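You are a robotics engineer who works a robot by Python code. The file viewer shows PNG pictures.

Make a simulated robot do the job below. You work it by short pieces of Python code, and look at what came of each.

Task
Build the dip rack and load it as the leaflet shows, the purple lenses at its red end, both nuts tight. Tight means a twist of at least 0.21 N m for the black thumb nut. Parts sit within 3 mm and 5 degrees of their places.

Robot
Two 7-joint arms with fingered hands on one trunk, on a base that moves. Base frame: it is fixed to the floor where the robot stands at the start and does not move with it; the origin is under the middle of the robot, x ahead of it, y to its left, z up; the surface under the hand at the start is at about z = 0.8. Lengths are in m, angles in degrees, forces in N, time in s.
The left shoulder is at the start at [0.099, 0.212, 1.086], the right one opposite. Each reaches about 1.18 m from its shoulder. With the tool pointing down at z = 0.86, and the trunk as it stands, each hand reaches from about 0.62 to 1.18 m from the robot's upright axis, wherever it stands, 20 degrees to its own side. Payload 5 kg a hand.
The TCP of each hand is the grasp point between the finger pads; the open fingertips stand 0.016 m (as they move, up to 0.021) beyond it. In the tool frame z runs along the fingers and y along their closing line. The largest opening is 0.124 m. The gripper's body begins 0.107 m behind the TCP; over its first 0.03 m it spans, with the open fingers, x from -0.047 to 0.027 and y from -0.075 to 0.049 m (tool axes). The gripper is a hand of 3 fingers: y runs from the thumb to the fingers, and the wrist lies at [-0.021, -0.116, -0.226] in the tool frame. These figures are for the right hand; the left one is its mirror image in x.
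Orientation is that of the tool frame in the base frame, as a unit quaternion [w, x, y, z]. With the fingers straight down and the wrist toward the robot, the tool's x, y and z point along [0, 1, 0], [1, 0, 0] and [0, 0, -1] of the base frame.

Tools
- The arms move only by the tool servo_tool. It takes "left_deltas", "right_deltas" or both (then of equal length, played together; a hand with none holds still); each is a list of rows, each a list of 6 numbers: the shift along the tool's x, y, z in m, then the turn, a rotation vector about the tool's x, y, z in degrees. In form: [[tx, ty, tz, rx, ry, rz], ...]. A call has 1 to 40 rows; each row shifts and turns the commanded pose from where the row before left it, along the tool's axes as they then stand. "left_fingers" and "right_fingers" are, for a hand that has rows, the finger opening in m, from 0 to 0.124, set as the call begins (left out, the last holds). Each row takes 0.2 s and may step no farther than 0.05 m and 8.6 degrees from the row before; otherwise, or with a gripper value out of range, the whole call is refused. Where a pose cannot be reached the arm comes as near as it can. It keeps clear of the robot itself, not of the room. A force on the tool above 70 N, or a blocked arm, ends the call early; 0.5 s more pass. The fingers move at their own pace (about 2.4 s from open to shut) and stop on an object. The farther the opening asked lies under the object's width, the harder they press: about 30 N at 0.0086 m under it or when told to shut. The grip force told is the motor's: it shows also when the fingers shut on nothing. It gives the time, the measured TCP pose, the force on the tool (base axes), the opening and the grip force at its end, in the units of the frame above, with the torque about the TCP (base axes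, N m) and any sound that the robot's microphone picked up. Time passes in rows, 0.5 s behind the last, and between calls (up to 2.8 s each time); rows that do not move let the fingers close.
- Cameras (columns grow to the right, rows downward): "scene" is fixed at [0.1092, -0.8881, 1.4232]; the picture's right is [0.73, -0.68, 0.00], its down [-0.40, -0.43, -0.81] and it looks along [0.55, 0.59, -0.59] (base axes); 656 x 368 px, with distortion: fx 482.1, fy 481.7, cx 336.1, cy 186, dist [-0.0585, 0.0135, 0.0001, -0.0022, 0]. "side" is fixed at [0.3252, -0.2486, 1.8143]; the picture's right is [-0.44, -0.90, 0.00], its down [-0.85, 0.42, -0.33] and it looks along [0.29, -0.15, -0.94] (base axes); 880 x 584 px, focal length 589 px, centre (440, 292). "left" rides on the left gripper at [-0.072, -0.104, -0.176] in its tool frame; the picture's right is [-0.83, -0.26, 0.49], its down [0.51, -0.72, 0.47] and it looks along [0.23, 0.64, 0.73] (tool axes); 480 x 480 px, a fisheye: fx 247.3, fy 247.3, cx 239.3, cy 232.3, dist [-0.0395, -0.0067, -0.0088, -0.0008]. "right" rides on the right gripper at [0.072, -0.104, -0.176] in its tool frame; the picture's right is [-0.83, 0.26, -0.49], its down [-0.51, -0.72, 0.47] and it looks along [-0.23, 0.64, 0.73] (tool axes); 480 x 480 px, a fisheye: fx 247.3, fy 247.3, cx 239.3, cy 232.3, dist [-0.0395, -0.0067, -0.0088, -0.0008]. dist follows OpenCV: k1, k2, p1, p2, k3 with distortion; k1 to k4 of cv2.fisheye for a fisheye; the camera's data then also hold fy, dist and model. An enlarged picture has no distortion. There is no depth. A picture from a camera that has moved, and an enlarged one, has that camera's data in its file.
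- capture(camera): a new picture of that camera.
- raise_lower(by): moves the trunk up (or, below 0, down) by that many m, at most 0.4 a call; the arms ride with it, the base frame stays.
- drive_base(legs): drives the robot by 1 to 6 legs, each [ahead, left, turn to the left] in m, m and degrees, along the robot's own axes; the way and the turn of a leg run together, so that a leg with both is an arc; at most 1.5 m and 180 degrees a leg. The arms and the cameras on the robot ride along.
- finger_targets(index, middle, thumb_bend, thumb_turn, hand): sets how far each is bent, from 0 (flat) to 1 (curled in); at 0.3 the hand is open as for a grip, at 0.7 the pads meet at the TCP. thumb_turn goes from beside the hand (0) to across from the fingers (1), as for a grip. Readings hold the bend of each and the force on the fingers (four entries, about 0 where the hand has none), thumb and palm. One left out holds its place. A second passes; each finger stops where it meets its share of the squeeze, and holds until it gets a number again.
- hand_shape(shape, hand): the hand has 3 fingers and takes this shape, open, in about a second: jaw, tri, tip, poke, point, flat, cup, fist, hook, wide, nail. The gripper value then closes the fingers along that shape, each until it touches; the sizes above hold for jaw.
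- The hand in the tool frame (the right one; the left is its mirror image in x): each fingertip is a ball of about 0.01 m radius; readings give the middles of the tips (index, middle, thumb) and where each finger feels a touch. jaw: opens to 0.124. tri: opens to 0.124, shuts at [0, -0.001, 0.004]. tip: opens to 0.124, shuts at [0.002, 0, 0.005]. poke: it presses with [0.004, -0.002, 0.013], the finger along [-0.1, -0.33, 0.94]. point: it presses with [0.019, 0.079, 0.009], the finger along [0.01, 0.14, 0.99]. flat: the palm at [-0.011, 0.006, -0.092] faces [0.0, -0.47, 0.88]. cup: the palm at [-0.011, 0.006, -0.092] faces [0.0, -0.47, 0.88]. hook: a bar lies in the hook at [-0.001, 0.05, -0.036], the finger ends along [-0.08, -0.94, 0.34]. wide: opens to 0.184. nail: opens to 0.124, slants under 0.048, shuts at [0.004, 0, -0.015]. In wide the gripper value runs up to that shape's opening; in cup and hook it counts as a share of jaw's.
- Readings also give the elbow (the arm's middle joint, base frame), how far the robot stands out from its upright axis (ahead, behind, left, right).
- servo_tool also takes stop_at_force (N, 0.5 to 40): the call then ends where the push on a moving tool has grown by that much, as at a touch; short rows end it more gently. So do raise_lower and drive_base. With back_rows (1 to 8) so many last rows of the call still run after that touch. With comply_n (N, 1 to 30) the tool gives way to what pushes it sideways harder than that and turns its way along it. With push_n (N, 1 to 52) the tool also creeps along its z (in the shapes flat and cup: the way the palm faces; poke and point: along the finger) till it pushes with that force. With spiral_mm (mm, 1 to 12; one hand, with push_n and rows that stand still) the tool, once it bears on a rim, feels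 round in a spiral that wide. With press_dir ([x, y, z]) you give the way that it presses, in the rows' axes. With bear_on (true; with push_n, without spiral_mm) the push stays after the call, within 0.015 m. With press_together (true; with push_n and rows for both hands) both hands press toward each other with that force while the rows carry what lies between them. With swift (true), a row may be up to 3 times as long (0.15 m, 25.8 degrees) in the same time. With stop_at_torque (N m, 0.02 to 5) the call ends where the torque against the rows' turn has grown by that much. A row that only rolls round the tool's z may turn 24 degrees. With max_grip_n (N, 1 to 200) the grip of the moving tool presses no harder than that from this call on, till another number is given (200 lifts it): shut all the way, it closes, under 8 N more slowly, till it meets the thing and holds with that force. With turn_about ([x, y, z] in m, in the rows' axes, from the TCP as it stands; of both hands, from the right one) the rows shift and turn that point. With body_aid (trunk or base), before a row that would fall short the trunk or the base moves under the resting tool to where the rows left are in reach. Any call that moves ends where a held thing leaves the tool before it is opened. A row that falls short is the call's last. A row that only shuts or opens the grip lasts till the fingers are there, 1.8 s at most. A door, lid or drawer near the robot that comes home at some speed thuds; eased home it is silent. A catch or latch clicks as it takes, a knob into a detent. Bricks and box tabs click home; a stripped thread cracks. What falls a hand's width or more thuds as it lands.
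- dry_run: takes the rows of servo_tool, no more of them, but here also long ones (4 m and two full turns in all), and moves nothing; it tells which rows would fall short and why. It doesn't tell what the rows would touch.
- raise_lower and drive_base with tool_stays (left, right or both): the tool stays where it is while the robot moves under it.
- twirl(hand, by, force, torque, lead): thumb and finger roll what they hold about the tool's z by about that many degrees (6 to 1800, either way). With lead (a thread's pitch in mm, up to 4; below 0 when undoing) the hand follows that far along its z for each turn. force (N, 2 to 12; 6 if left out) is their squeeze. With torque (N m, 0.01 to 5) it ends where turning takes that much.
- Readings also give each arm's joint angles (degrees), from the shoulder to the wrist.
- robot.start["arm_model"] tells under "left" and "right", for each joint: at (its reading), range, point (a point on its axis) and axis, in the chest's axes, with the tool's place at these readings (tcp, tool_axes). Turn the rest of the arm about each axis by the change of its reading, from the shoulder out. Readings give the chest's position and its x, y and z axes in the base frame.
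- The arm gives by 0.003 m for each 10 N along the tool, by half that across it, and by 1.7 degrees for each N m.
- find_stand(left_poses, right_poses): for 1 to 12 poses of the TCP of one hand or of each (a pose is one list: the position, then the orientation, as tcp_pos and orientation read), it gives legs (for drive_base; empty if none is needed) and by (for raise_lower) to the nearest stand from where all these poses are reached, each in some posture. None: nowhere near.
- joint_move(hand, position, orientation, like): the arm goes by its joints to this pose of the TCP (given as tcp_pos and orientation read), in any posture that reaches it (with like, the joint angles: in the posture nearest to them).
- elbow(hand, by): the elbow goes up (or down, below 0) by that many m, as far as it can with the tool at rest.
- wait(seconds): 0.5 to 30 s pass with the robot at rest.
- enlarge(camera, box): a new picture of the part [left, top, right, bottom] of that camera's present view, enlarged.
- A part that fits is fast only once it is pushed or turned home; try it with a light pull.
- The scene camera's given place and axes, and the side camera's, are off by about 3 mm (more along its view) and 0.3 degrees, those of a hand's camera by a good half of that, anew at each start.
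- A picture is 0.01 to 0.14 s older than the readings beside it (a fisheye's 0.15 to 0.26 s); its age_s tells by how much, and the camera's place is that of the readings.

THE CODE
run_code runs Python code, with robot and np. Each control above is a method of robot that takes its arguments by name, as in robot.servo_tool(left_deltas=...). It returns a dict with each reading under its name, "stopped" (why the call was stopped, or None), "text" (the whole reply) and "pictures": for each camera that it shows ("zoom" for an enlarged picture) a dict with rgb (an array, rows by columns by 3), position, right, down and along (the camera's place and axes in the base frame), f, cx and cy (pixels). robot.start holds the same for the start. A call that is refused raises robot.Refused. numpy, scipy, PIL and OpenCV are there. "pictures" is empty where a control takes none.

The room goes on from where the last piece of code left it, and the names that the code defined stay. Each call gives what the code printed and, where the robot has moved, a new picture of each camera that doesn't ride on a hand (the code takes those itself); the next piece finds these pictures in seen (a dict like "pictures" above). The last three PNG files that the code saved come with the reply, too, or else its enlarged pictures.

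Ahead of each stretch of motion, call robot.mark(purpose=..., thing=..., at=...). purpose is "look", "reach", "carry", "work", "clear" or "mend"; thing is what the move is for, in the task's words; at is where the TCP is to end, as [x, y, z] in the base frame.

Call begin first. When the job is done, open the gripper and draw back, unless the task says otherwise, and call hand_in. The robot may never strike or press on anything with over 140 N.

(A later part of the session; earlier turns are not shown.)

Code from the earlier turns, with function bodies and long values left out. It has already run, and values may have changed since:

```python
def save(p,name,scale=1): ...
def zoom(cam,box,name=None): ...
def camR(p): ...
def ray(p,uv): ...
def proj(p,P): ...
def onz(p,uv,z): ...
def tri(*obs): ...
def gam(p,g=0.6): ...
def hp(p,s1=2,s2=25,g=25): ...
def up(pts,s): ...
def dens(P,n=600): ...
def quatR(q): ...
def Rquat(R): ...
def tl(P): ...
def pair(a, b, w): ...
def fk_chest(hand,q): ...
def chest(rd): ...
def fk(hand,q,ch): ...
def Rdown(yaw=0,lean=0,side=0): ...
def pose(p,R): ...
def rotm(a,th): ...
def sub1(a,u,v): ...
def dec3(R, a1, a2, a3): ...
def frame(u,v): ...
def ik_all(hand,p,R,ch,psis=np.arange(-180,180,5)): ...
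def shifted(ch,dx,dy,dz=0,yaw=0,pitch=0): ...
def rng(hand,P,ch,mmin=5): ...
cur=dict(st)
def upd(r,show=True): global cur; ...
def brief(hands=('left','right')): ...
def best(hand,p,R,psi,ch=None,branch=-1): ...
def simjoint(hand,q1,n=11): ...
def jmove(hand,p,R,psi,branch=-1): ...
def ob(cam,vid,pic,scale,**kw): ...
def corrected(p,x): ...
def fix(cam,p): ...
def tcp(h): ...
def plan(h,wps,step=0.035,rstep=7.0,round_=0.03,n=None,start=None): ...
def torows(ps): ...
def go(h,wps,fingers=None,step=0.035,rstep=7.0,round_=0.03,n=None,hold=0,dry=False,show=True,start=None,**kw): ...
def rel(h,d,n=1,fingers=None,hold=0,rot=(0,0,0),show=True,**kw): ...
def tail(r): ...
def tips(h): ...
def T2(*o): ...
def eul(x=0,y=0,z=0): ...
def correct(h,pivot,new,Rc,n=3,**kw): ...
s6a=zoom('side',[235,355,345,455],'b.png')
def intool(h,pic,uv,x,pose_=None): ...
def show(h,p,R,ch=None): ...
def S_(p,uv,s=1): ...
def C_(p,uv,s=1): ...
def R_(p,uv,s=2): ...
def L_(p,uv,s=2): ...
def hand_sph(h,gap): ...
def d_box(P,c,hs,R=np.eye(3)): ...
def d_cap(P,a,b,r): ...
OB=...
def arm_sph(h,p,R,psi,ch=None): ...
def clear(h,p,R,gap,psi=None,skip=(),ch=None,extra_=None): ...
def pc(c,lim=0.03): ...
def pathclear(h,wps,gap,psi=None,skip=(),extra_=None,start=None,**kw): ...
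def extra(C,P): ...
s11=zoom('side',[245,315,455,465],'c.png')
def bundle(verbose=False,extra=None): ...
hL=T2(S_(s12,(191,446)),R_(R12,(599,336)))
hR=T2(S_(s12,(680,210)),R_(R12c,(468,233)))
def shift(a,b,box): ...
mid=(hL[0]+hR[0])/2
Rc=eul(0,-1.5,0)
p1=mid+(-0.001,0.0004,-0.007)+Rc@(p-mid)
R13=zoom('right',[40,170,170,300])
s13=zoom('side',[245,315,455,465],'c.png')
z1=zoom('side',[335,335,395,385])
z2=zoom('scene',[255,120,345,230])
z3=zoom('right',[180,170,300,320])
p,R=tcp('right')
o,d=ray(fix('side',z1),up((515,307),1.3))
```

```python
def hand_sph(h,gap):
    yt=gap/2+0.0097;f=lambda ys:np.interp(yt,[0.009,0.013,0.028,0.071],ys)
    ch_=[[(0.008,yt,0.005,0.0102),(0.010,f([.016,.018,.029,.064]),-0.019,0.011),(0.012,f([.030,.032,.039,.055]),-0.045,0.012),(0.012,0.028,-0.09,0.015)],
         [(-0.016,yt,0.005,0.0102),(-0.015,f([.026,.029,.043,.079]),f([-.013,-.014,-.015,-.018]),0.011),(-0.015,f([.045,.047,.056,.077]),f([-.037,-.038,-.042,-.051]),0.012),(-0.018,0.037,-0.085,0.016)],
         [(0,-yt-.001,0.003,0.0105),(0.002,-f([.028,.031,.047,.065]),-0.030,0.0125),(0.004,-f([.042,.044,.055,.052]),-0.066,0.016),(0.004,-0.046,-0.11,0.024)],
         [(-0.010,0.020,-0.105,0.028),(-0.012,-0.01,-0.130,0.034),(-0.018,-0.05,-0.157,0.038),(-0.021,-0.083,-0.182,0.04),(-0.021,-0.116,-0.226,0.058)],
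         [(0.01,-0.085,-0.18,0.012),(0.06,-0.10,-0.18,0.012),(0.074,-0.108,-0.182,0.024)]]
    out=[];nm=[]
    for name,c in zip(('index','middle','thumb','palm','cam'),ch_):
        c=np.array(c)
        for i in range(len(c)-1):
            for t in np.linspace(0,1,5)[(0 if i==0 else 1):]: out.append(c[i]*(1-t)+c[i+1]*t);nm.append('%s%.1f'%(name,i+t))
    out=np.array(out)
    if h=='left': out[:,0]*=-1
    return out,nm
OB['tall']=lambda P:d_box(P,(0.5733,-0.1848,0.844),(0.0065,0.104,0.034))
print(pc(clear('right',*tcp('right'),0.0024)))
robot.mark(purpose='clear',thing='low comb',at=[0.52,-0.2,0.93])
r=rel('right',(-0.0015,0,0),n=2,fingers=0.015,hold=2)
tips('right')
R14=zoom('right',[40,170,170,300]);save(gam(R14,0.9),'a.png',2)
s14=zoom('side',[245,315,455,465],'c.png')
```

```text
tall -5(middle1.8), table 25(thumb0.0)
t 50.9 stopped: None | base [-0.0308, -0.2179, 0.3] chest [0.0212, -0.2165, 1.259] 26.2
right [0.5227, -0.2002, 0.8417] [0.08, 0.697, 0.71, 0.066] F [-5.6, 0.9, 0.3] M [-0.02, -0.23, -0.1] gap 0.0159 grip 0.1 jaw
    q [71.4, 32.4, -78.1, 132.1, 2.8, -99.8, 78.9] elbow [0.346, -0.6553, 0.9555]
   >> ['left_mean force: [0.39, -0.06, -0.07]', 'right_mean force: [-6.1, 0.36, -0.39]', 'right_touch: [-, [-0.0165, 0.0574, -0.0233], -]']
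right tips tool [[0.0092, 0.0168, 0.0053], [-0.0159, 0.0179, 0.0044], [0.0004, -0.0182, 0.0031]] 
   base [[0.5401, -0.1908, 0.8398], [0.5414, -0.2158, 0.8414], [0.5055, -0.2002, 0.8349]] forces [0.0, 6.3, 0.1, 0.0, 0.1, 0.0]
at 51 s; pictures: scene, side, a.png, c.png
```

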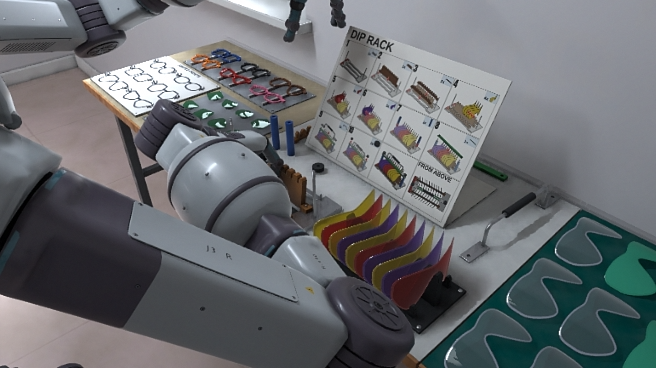

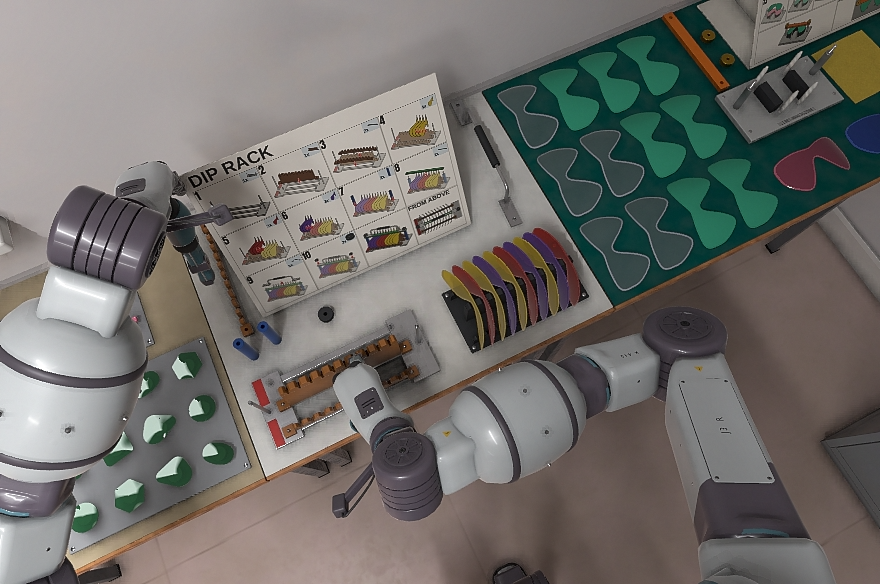

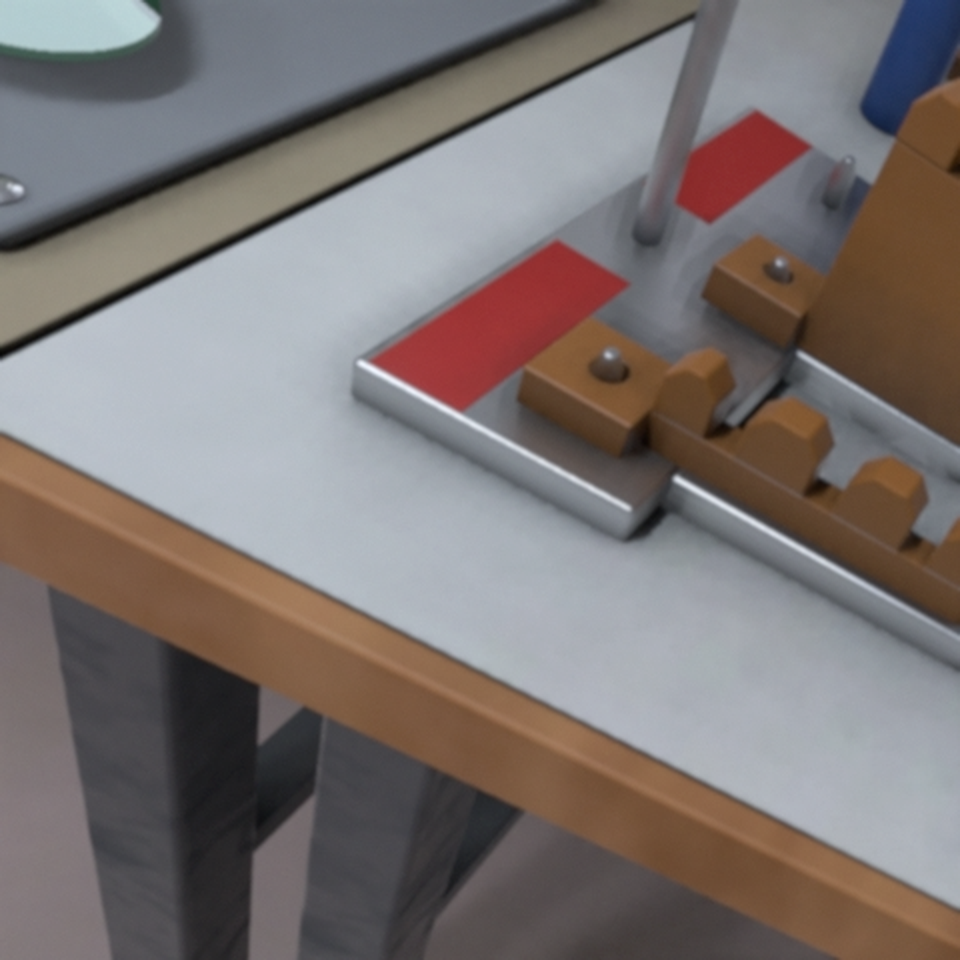

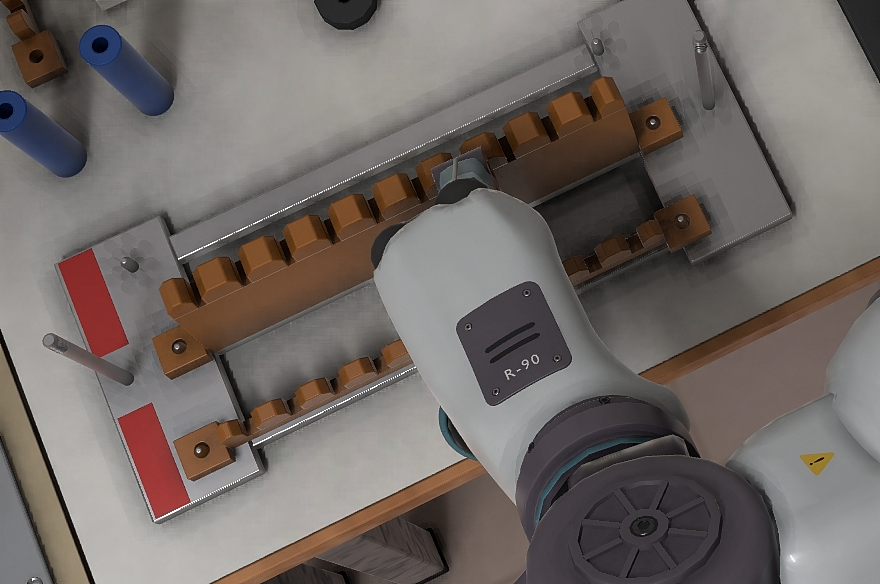

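```python
p,R=tcp('right');Rc=eul(0,-7,0);pv=np.array([0.540,p[1],0.840])
p1=pv+Rc@(p-pv)+(0.0005,0,0.002);R1_=Rc@R
W=[(p1+(-0.004,0,0.03),R1_),((0.50,-0.22,0.95),Rdown(10,14)),((0.55,-0.36,0.99),Rdown(60,8)),((0.575,-0.428,0.965),Rdown(90,3))]
pathclear('right',W,0.016,60,start=(p1,R1_))
r=go('right',[(p1,R1_)],n=3)
robot.mark(purpose='reach',thing='yellow lens',at=[0.575,-0.428,0.965])
r=go('right',W,step=0.04,rstep=7.5,round_=0.04)
r=upd(robot.hand_shape(shape='tip',hand='right'),False);tips('right');print(cur['right_bend'],cur['right_finger_gap'])
R15=robot.capture(camera='right')['pictures']['right'];save(gam(R15,0.8),'a.png',2)
s15=zoom('side',[245,315,455,465],'b.png');s15h=zoom('side',[430,200,600,370],'c.png')
```

```text
tall 2(middle1.5@0), table 22(thumb0.0@0)
t 52.0 stopped: None | base [-0.0308, -0.2179, 0.3] chest [0.0217, -0.2162, 1.26] 26.2
right [0.5265, -0.2005, 0.8414] [0.122, 0.693, 0.703, 0.104] F [0.2, 0.8, -0.2] M [-0.02, -0.03, -0.02] gap 0.0165 grip 0.1 jaw
    q [70.4, 32.7, -81.3, 132.6, -6.5, -99.4, 80.0] elbow [0.3383, -0.6532, 0.9503]
t 53.6 stopped: None | base [-0.0308, -0.2179, 0.3] chest [0.0218, -0.2158, 1.2596] 26.3
right [0.5074, -0.2348, 0.9489] [0.073, 0.606, 0.787, 0.091] F [0.0, -0.1, 0.2] M [0.01, 0.0, 0.01] gap 0.0166 grip 0.0 jaw
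    q [77.8, 42.3, -70.1, 143.8, 17.8, -92.6, 69.4] elbow [0.3431, -0.7253, 1.0265]
right tips tool [[0.0009, 0.0665, 0.0043], [-0.0128, -0.0056, -0.0527], [-0.0001, -0.0711, 0.0031]] 
   base [[0.57, -0.2189, 0.9612], [0.4928, -0.253, 1.0], [0.4405, -0.2538, 0.9305]] forces [0.1, 0.0, 0.1, 0.0, 0.1, 0.0]
[0.32, 0.91, 0.31, 0.97] 0.1186
at 54 s; pictures: scene, side, a.png, b.png, c.png
```

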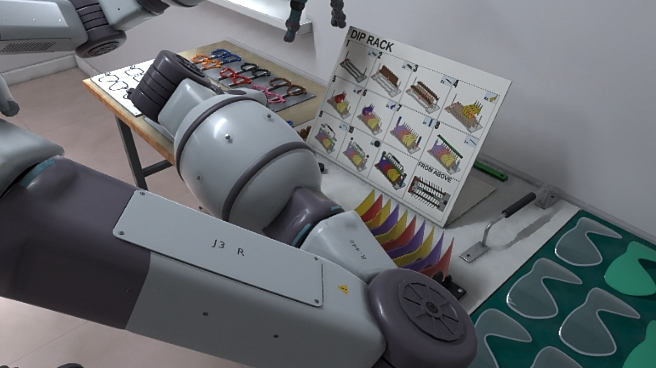

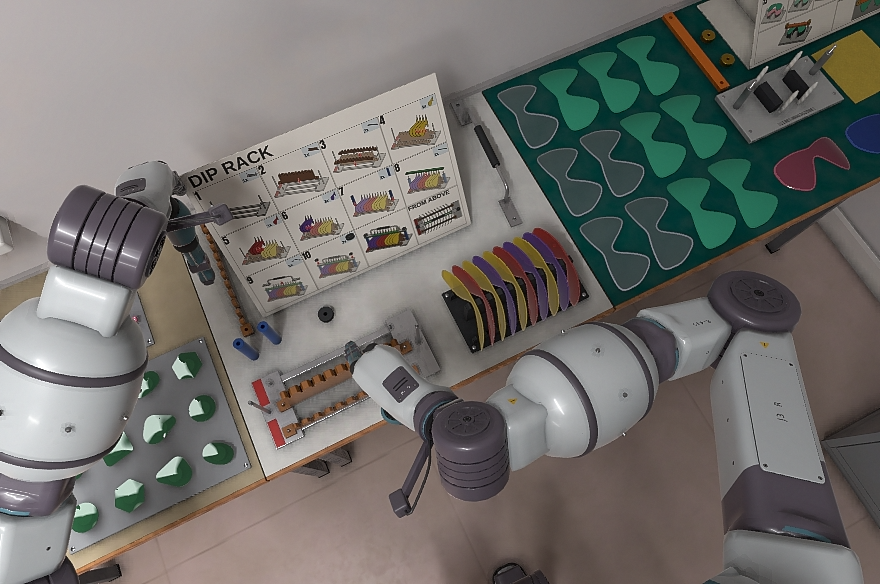

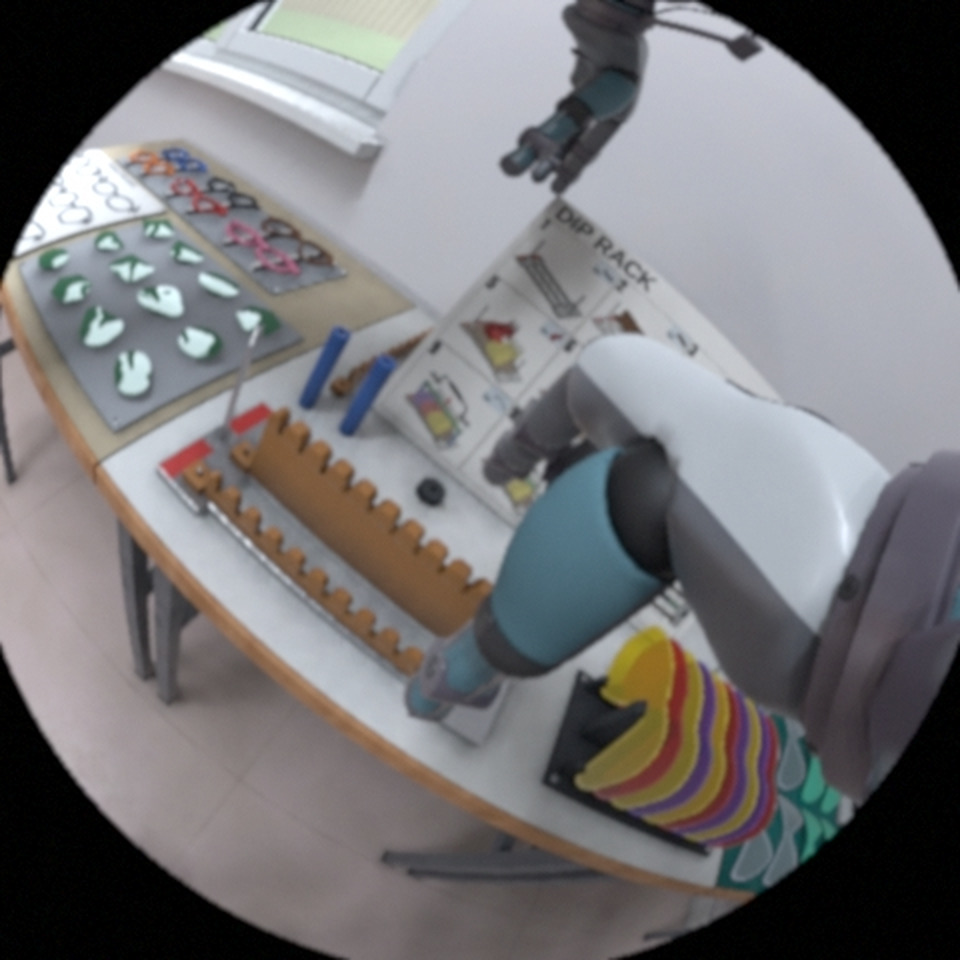

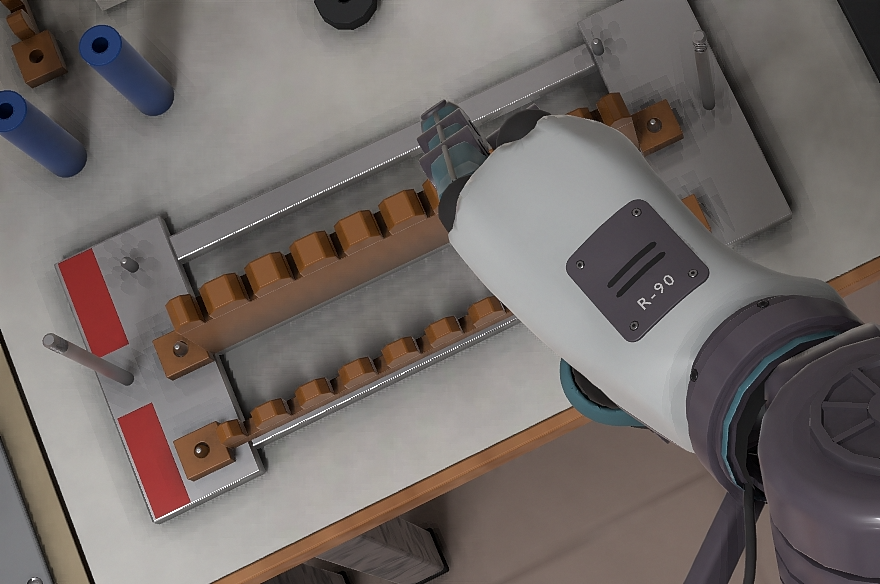

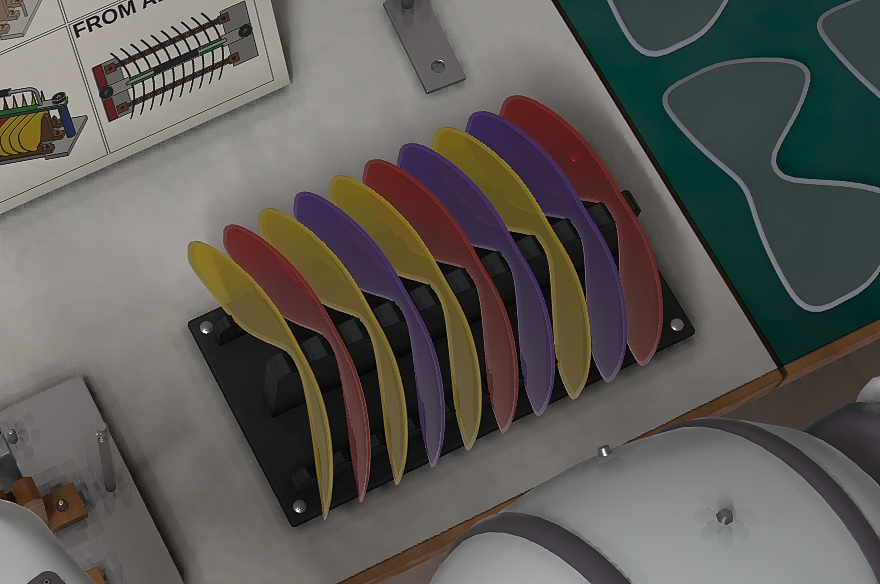

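```python
z1=zoom('side',[255,365,335,425]);save(gam(z1,0.7),'a.png',1.3)
R15a=zoom('right',[75,190,165,270]);save(gam(R15a,0.8),'b.png',2)
save(gam(s6a,0.7),'c.png',1.3)
print(r['text'][-300:])
```

```text
right_elbow: [0.3431, -0.7253, 1.0265]
trunk travel left (down, up): [-0.444, 0.119]
robot x, y, heading: [-0.0308, -0.218, 0.3]
stands out: [0.915, 0.26, 0.546, 0.595]
chest position: [0.0216, -0.2164, 1.2596]
chest axes: [[0.8967, 0.0021, -0.4427], [-0.0023, 1.0, 0.0001], [0.4427, 0.001, 0.8967]]
at 54 s; pictures: a.png, b.png, c.png
```

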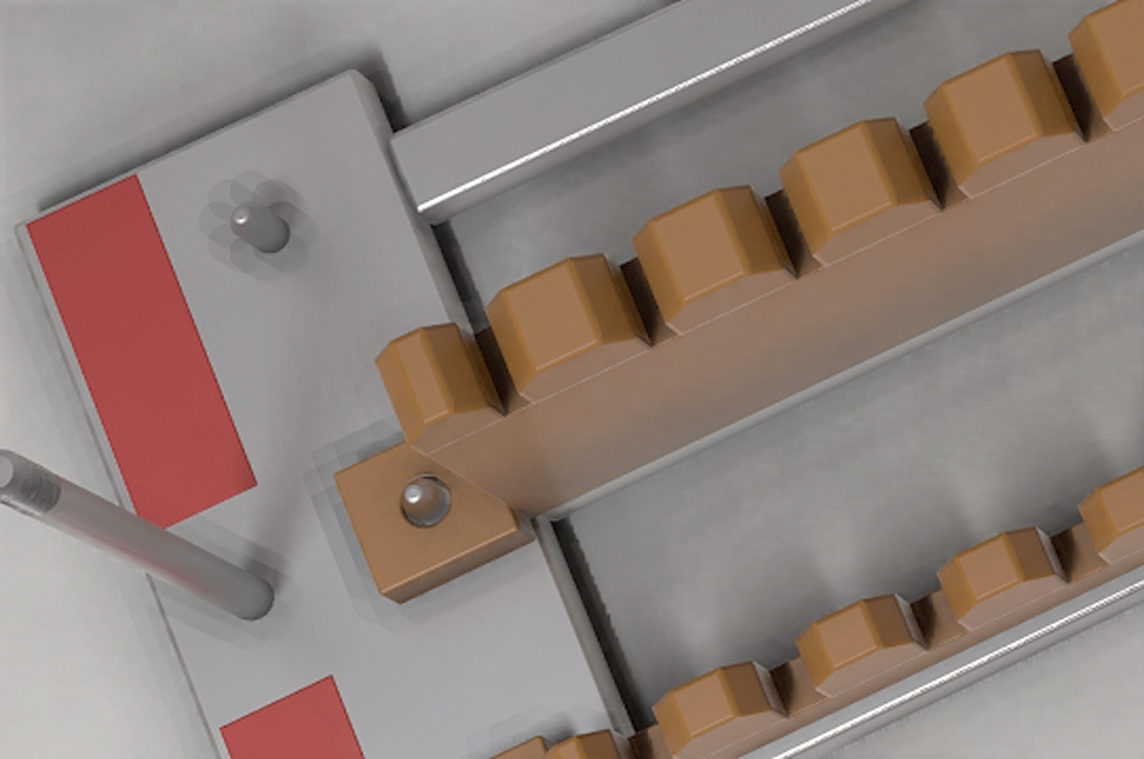

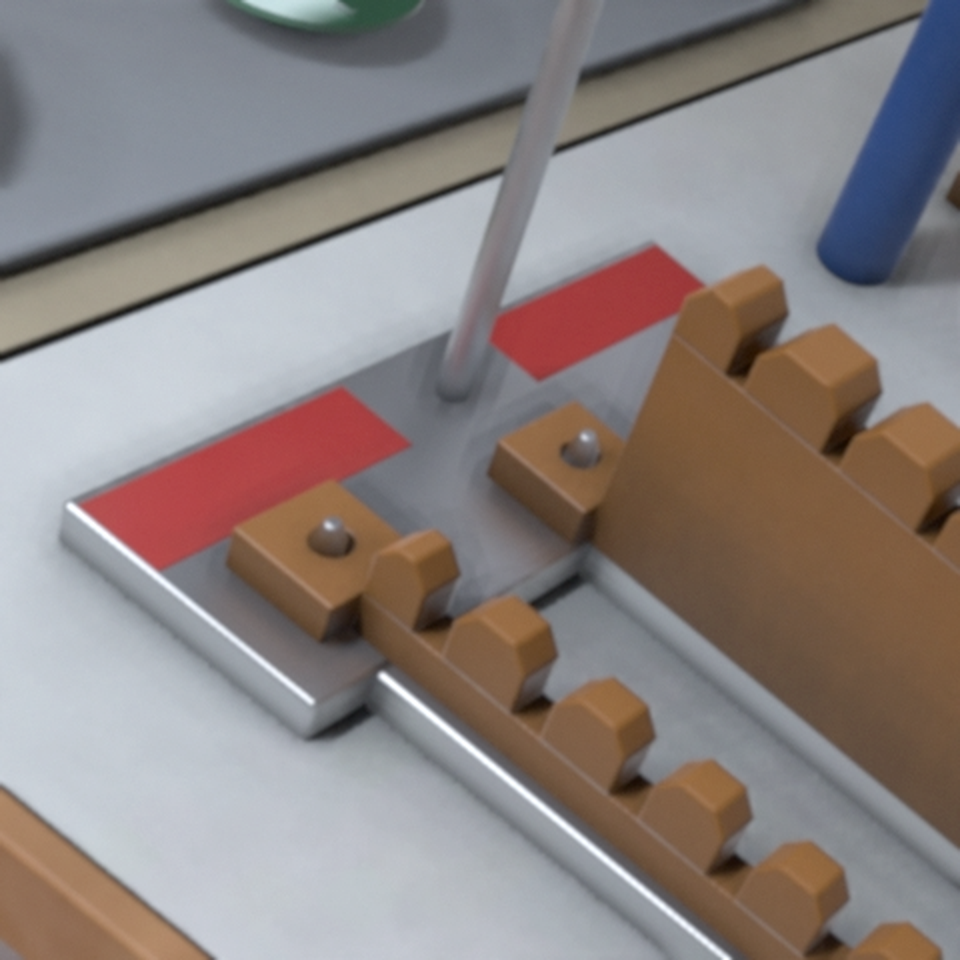

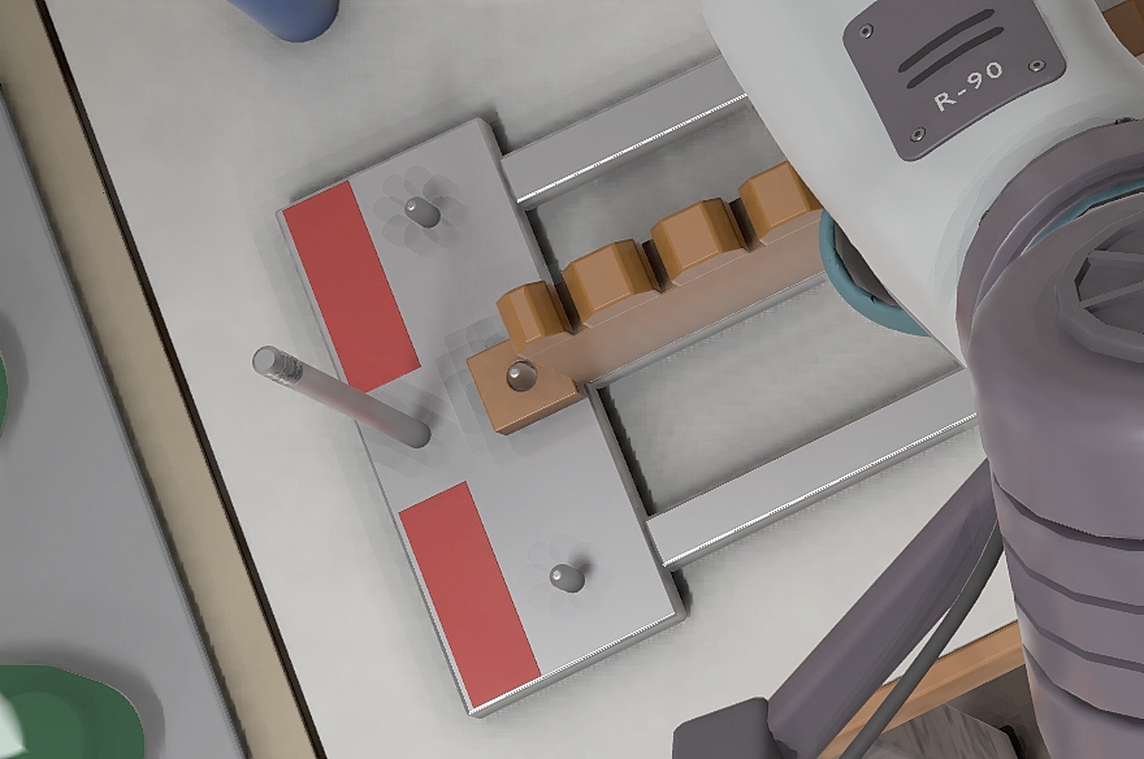

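```python
def ikpath(h,wps,psi=60,**kw):
    m=99
    for p,R in plan(h,wps,**kw):
        b=best(h,p,R,psi);m=min(m,b[2] if b else -99)
    return m
_go=go
def go(h,wps,**kw):
    r=_go(h,wps,**kw)
    if not kw.get('dry'):
        e=np.linalg.norm(tcp(h)[0]-np.array(wps[-1][0]))
        if e>0.004 and not(('stop_at_force' in kw) and r['stopped']): raise RuntimeError('fell short by %.4f: %s'%(e,r['text'][-300:]))
    return r
W=[((0.555,-0.31,0.99),Rdown(45,5)),((0.575,-0.428,0.965),Rdown(90,3))]
print(ikpath('right',W));pathclear('right',W,0.08,60)
go('right',W,step=0.04,rstep=7.5,round_=0.05,dry=True)
r=go('right',W,step=0.04,rstep=7.5,round_=0.05,fingers=0.003,hold=2)
tips('right')
R16=robot.capture(camera='right')['pictures']['right'];save(gam(R16,0.8),'a.png',2)
s16h=zoom('side',[430,200,600,370]);save(gam(s16h,0.7),'b.png',1.3)
```

```text
0.12009142253771188
rods 40(index0.0@22)
12 every row is in reach
right fingertips at the last pose, as now bent (base frame): [[0.575, -0.36, 0.965], [0.589, -0.435, 1.017], [0.576, -0.498, 0.958]]
t 57.8 stopped: None | base [-0.0308, -0.218, 0.3] chest [0.0206, -0.2175, 1.2612] 26.1
right [0.5764, -0.4283, 0.9648] [0.0, -0.002, 1.0, 0.027] F [0.0, 1.0, 0.6] M [0.03, 0.0, 0.01] gap 0.0291 grip 0.1 tip
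    q [87.2, 63.3, -62.8, 111.7, 108.4, -67.7, -49.8] elbow [0.2613, -0.8411, 1.148]
   >> ['left_mean force: [-0.16, 0.15, -0.19]', 'right_mean force: [0.03, -0.24, 0.08]']
right tips tool [[0.0016, 0.0209, 0.0048], [-0.0129, -0.0039, -0.0567], [-0.0006, -0.0287, 0.0046]] 
   base [[0.5747, -0.4072, 0.9611], [0.5893, -0.4352, 1.0212], [0.5771, -0.4567, 0.9587]] forces [0.0, 0.1, 0.1, 0.1, 0.0, 0.0]
at 59 s; pictures: scene, side, a.png, b.png
```

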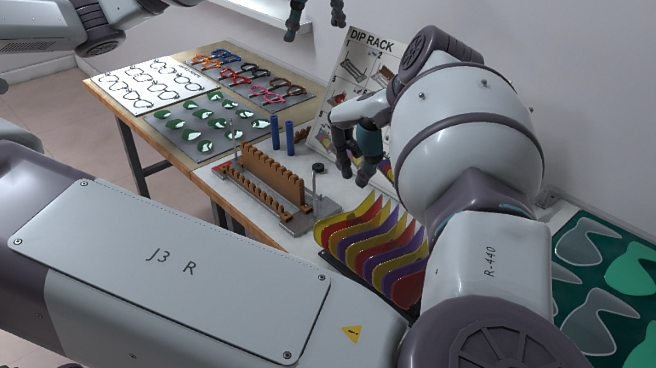

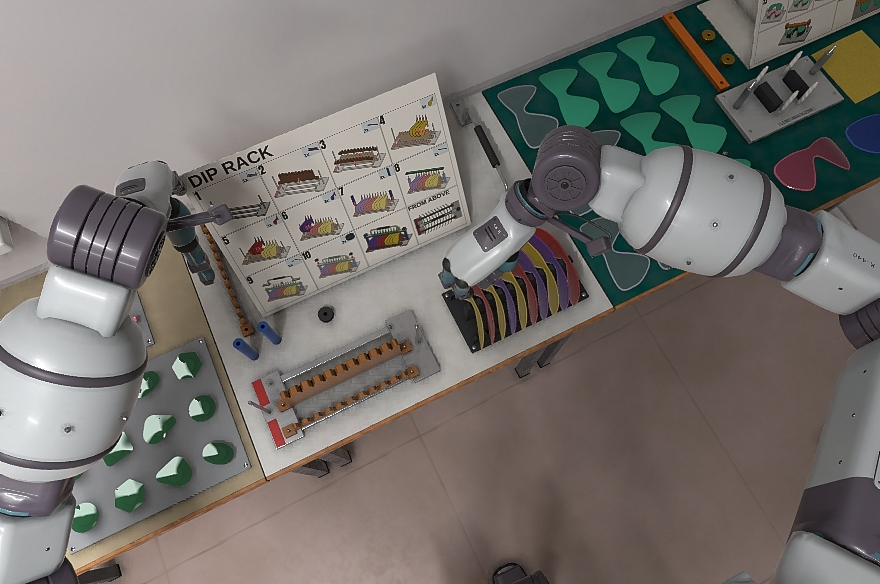

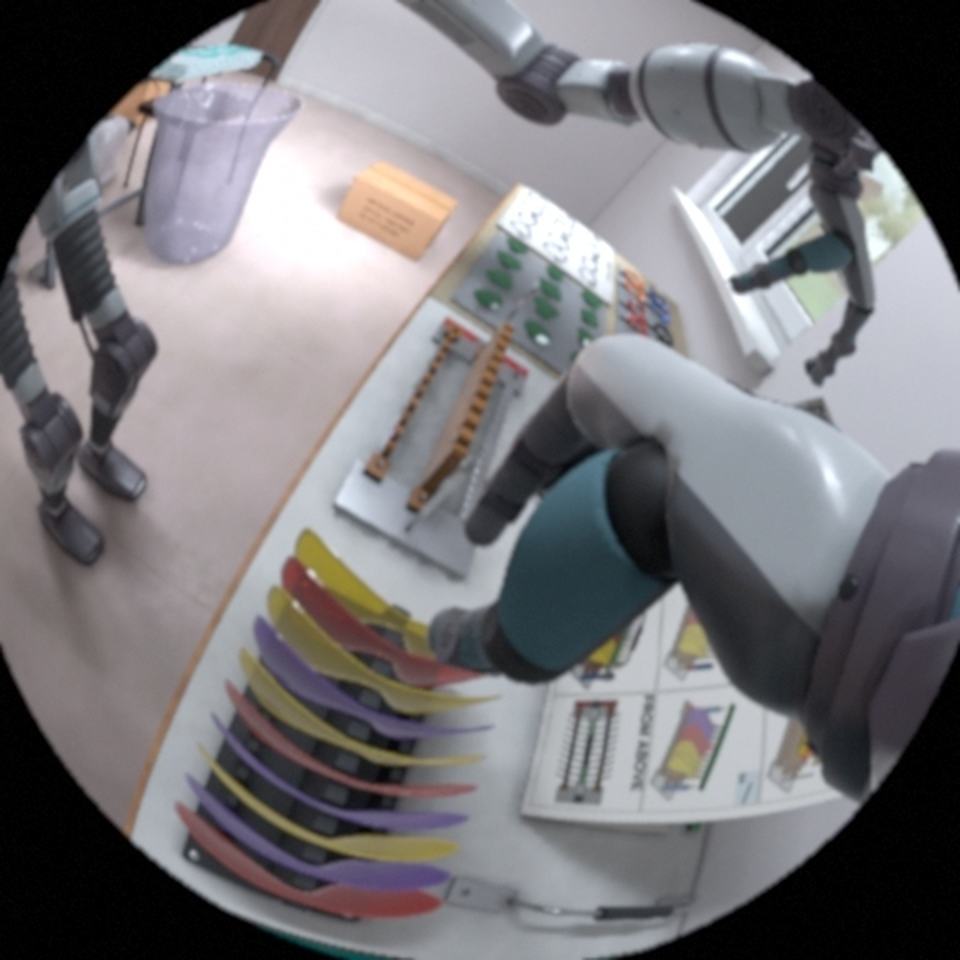

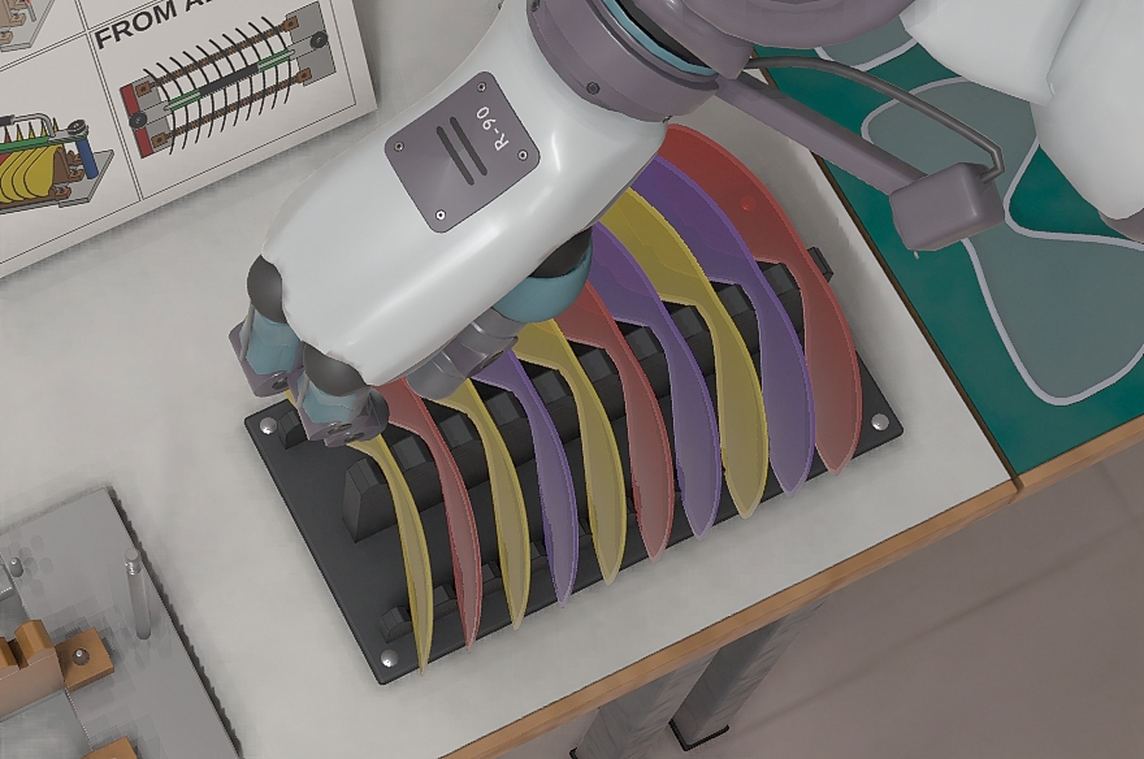

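```python
r=upd(robot.wait(seconds=0.5),False);brief();tips('right');print(cur['right_bend'])
c16=zoom('scene',[315,100,405,205]);save(gam(c16,0.6),'a.png',2.2)
R16a=zoom('right',[80,250,280,470]);save(gam(R16a,0.7),'b.png',2)
R16b=zoom('right',[190,190,300,350]);save(gam(R16b,0.6),'c.png',2);POSE16=tcp('right')
```

```text
t 59.1 stopped: None | base [-0.0308, -0.218, 0.3] chest [0.0206, -0.2174, 1.2612] 26.1
left [0.7901, -0.087, 1.0781] [0.0, 0.707, 0.708, 0.001] F [-0.5, -0.2, -0.4] M [0.0, 0.02, 0.02] gap 0.1236 grip 0.1 jaw
    q [90.8, 33.2, -47.9, 101.3, 42.3, -95.5, 46.0] elbow [0.4214, 0.2339, 1.096]
right [0.5764, -0.4281, 0.9648] [0.0, -0.002, 1.0, 0.027] F [-0.6, 0.5, -0.3] M [-0.02, 0.03, -0.02] gap 0.0049 grip 0.1 tip
    q [87.2, 63.3, -62.8, 111.7, 108.4, -67.7, -49.8] elbow [0.2613, -0.8411, 1.148]
right tips tool [[0.0032, 0.0096, 0.0048], [-0.0129, -0.0039, -0.0567], [-0.0003, -0.0123, 0.0035]] 
   base [[0.5732, -0.4183, 0.9605], [0.5893, -0.435, 1.0212], [0.5767, -0.4402, 0.9606]] forces [0.0, 0.0, 0.1, 0.1, 0.0, 0.0]
[0.7, 0.93, 0.68, 1.0]
at 59 s; pictures: scene, side, a.png, b.png, c.png
```

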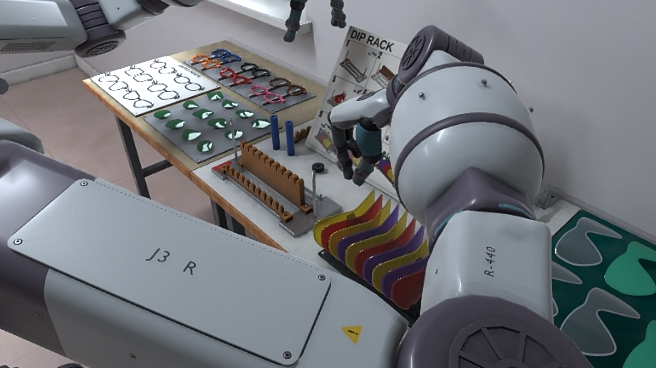

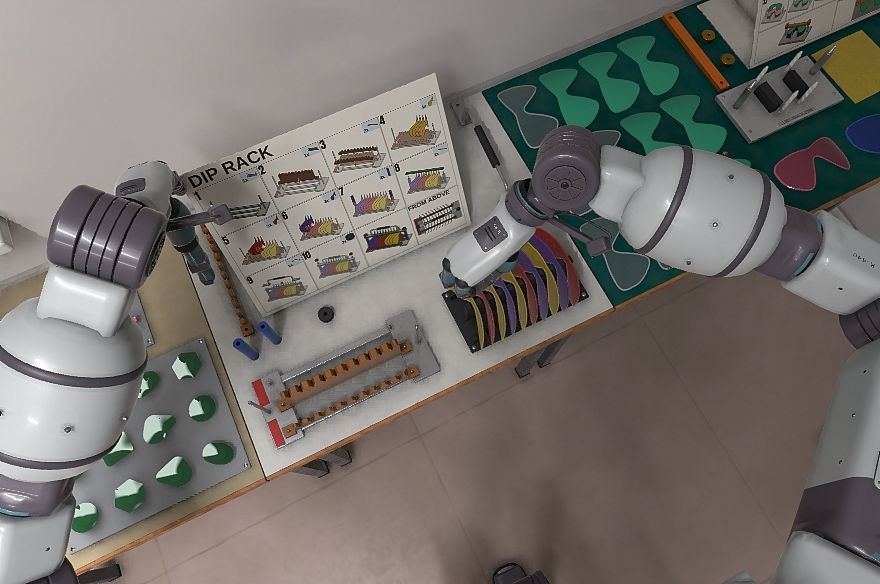

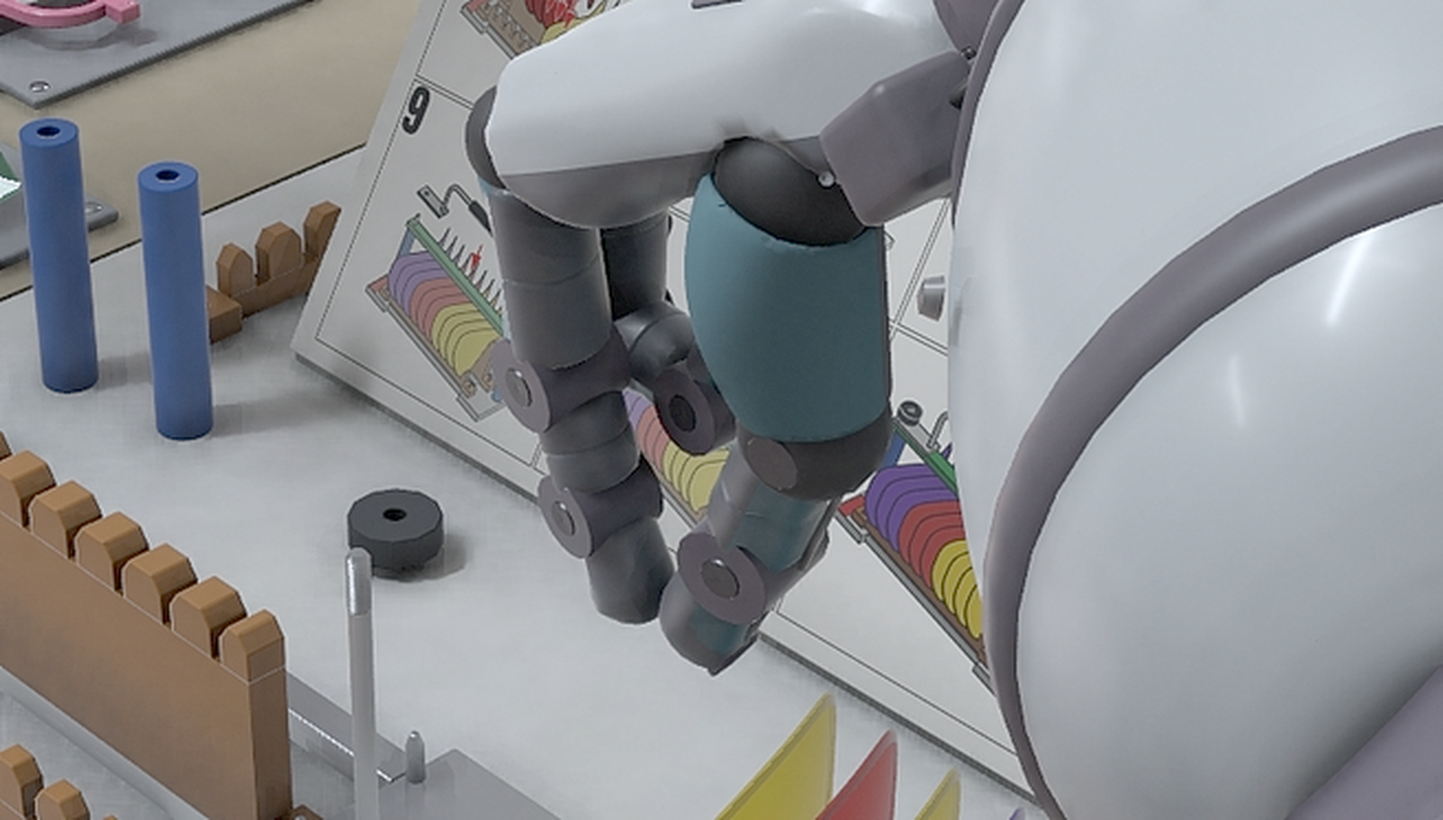

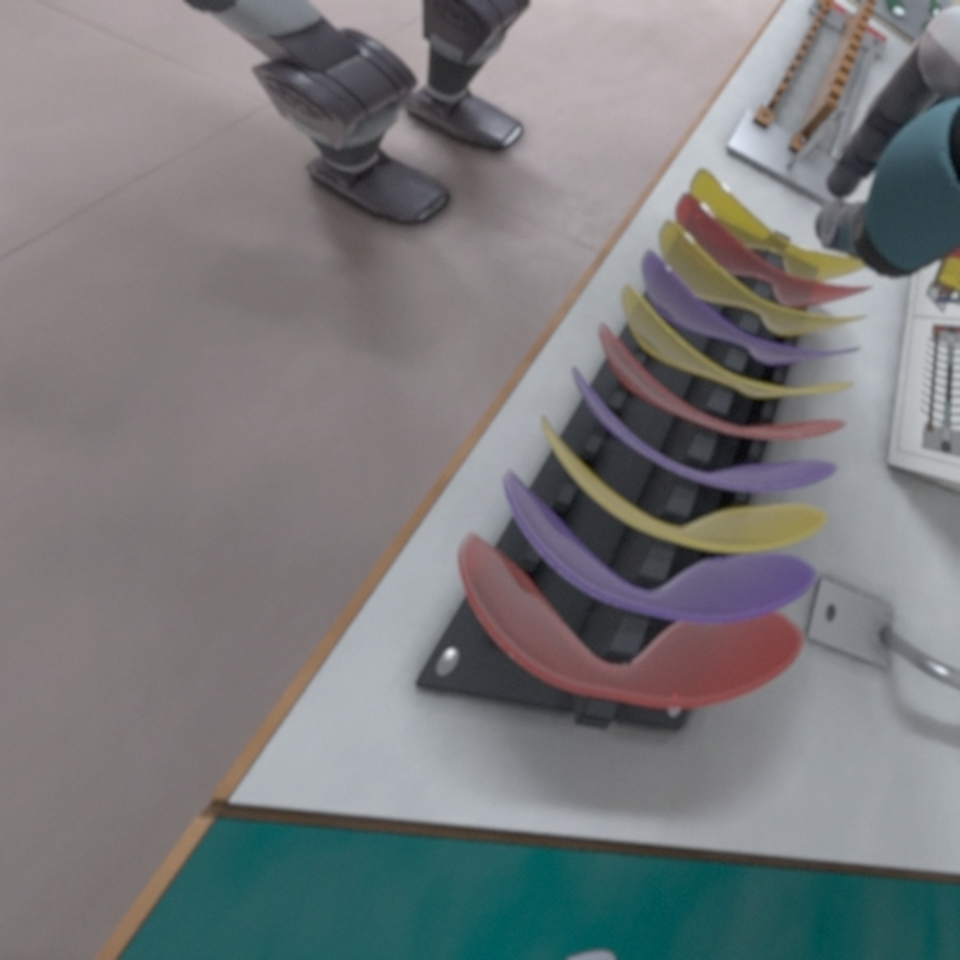

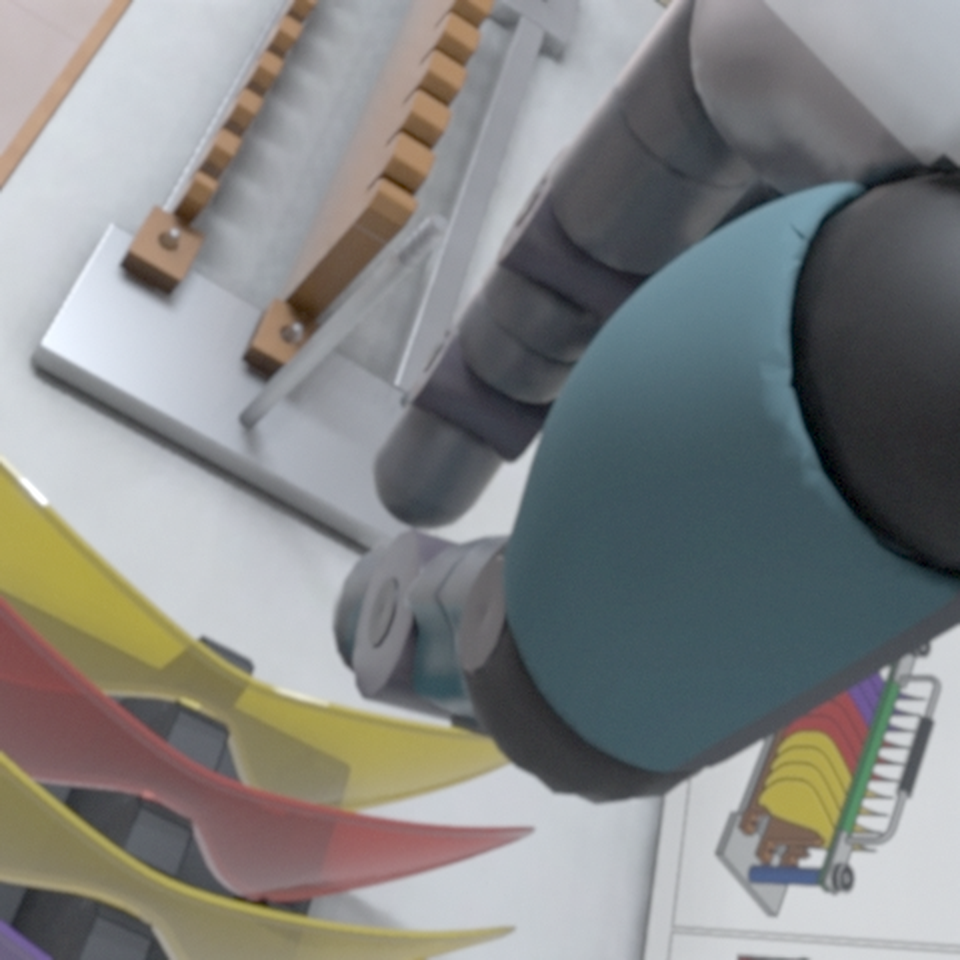

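```python
s16=zoom('side',[430,235,530,315]);save(gam(s16,0.6),'a.png',1.4)
R16c=zoom('right',[320,60,460,220]);save(gam(R16c,0.9),'b.png',2)
c16w=zoom('scene',[200,0,360,70]);save(gam(c16w,0.9),'c.png',1.6)
```

```text
at 59 s; pictures: a.png, b.png, c.png
```

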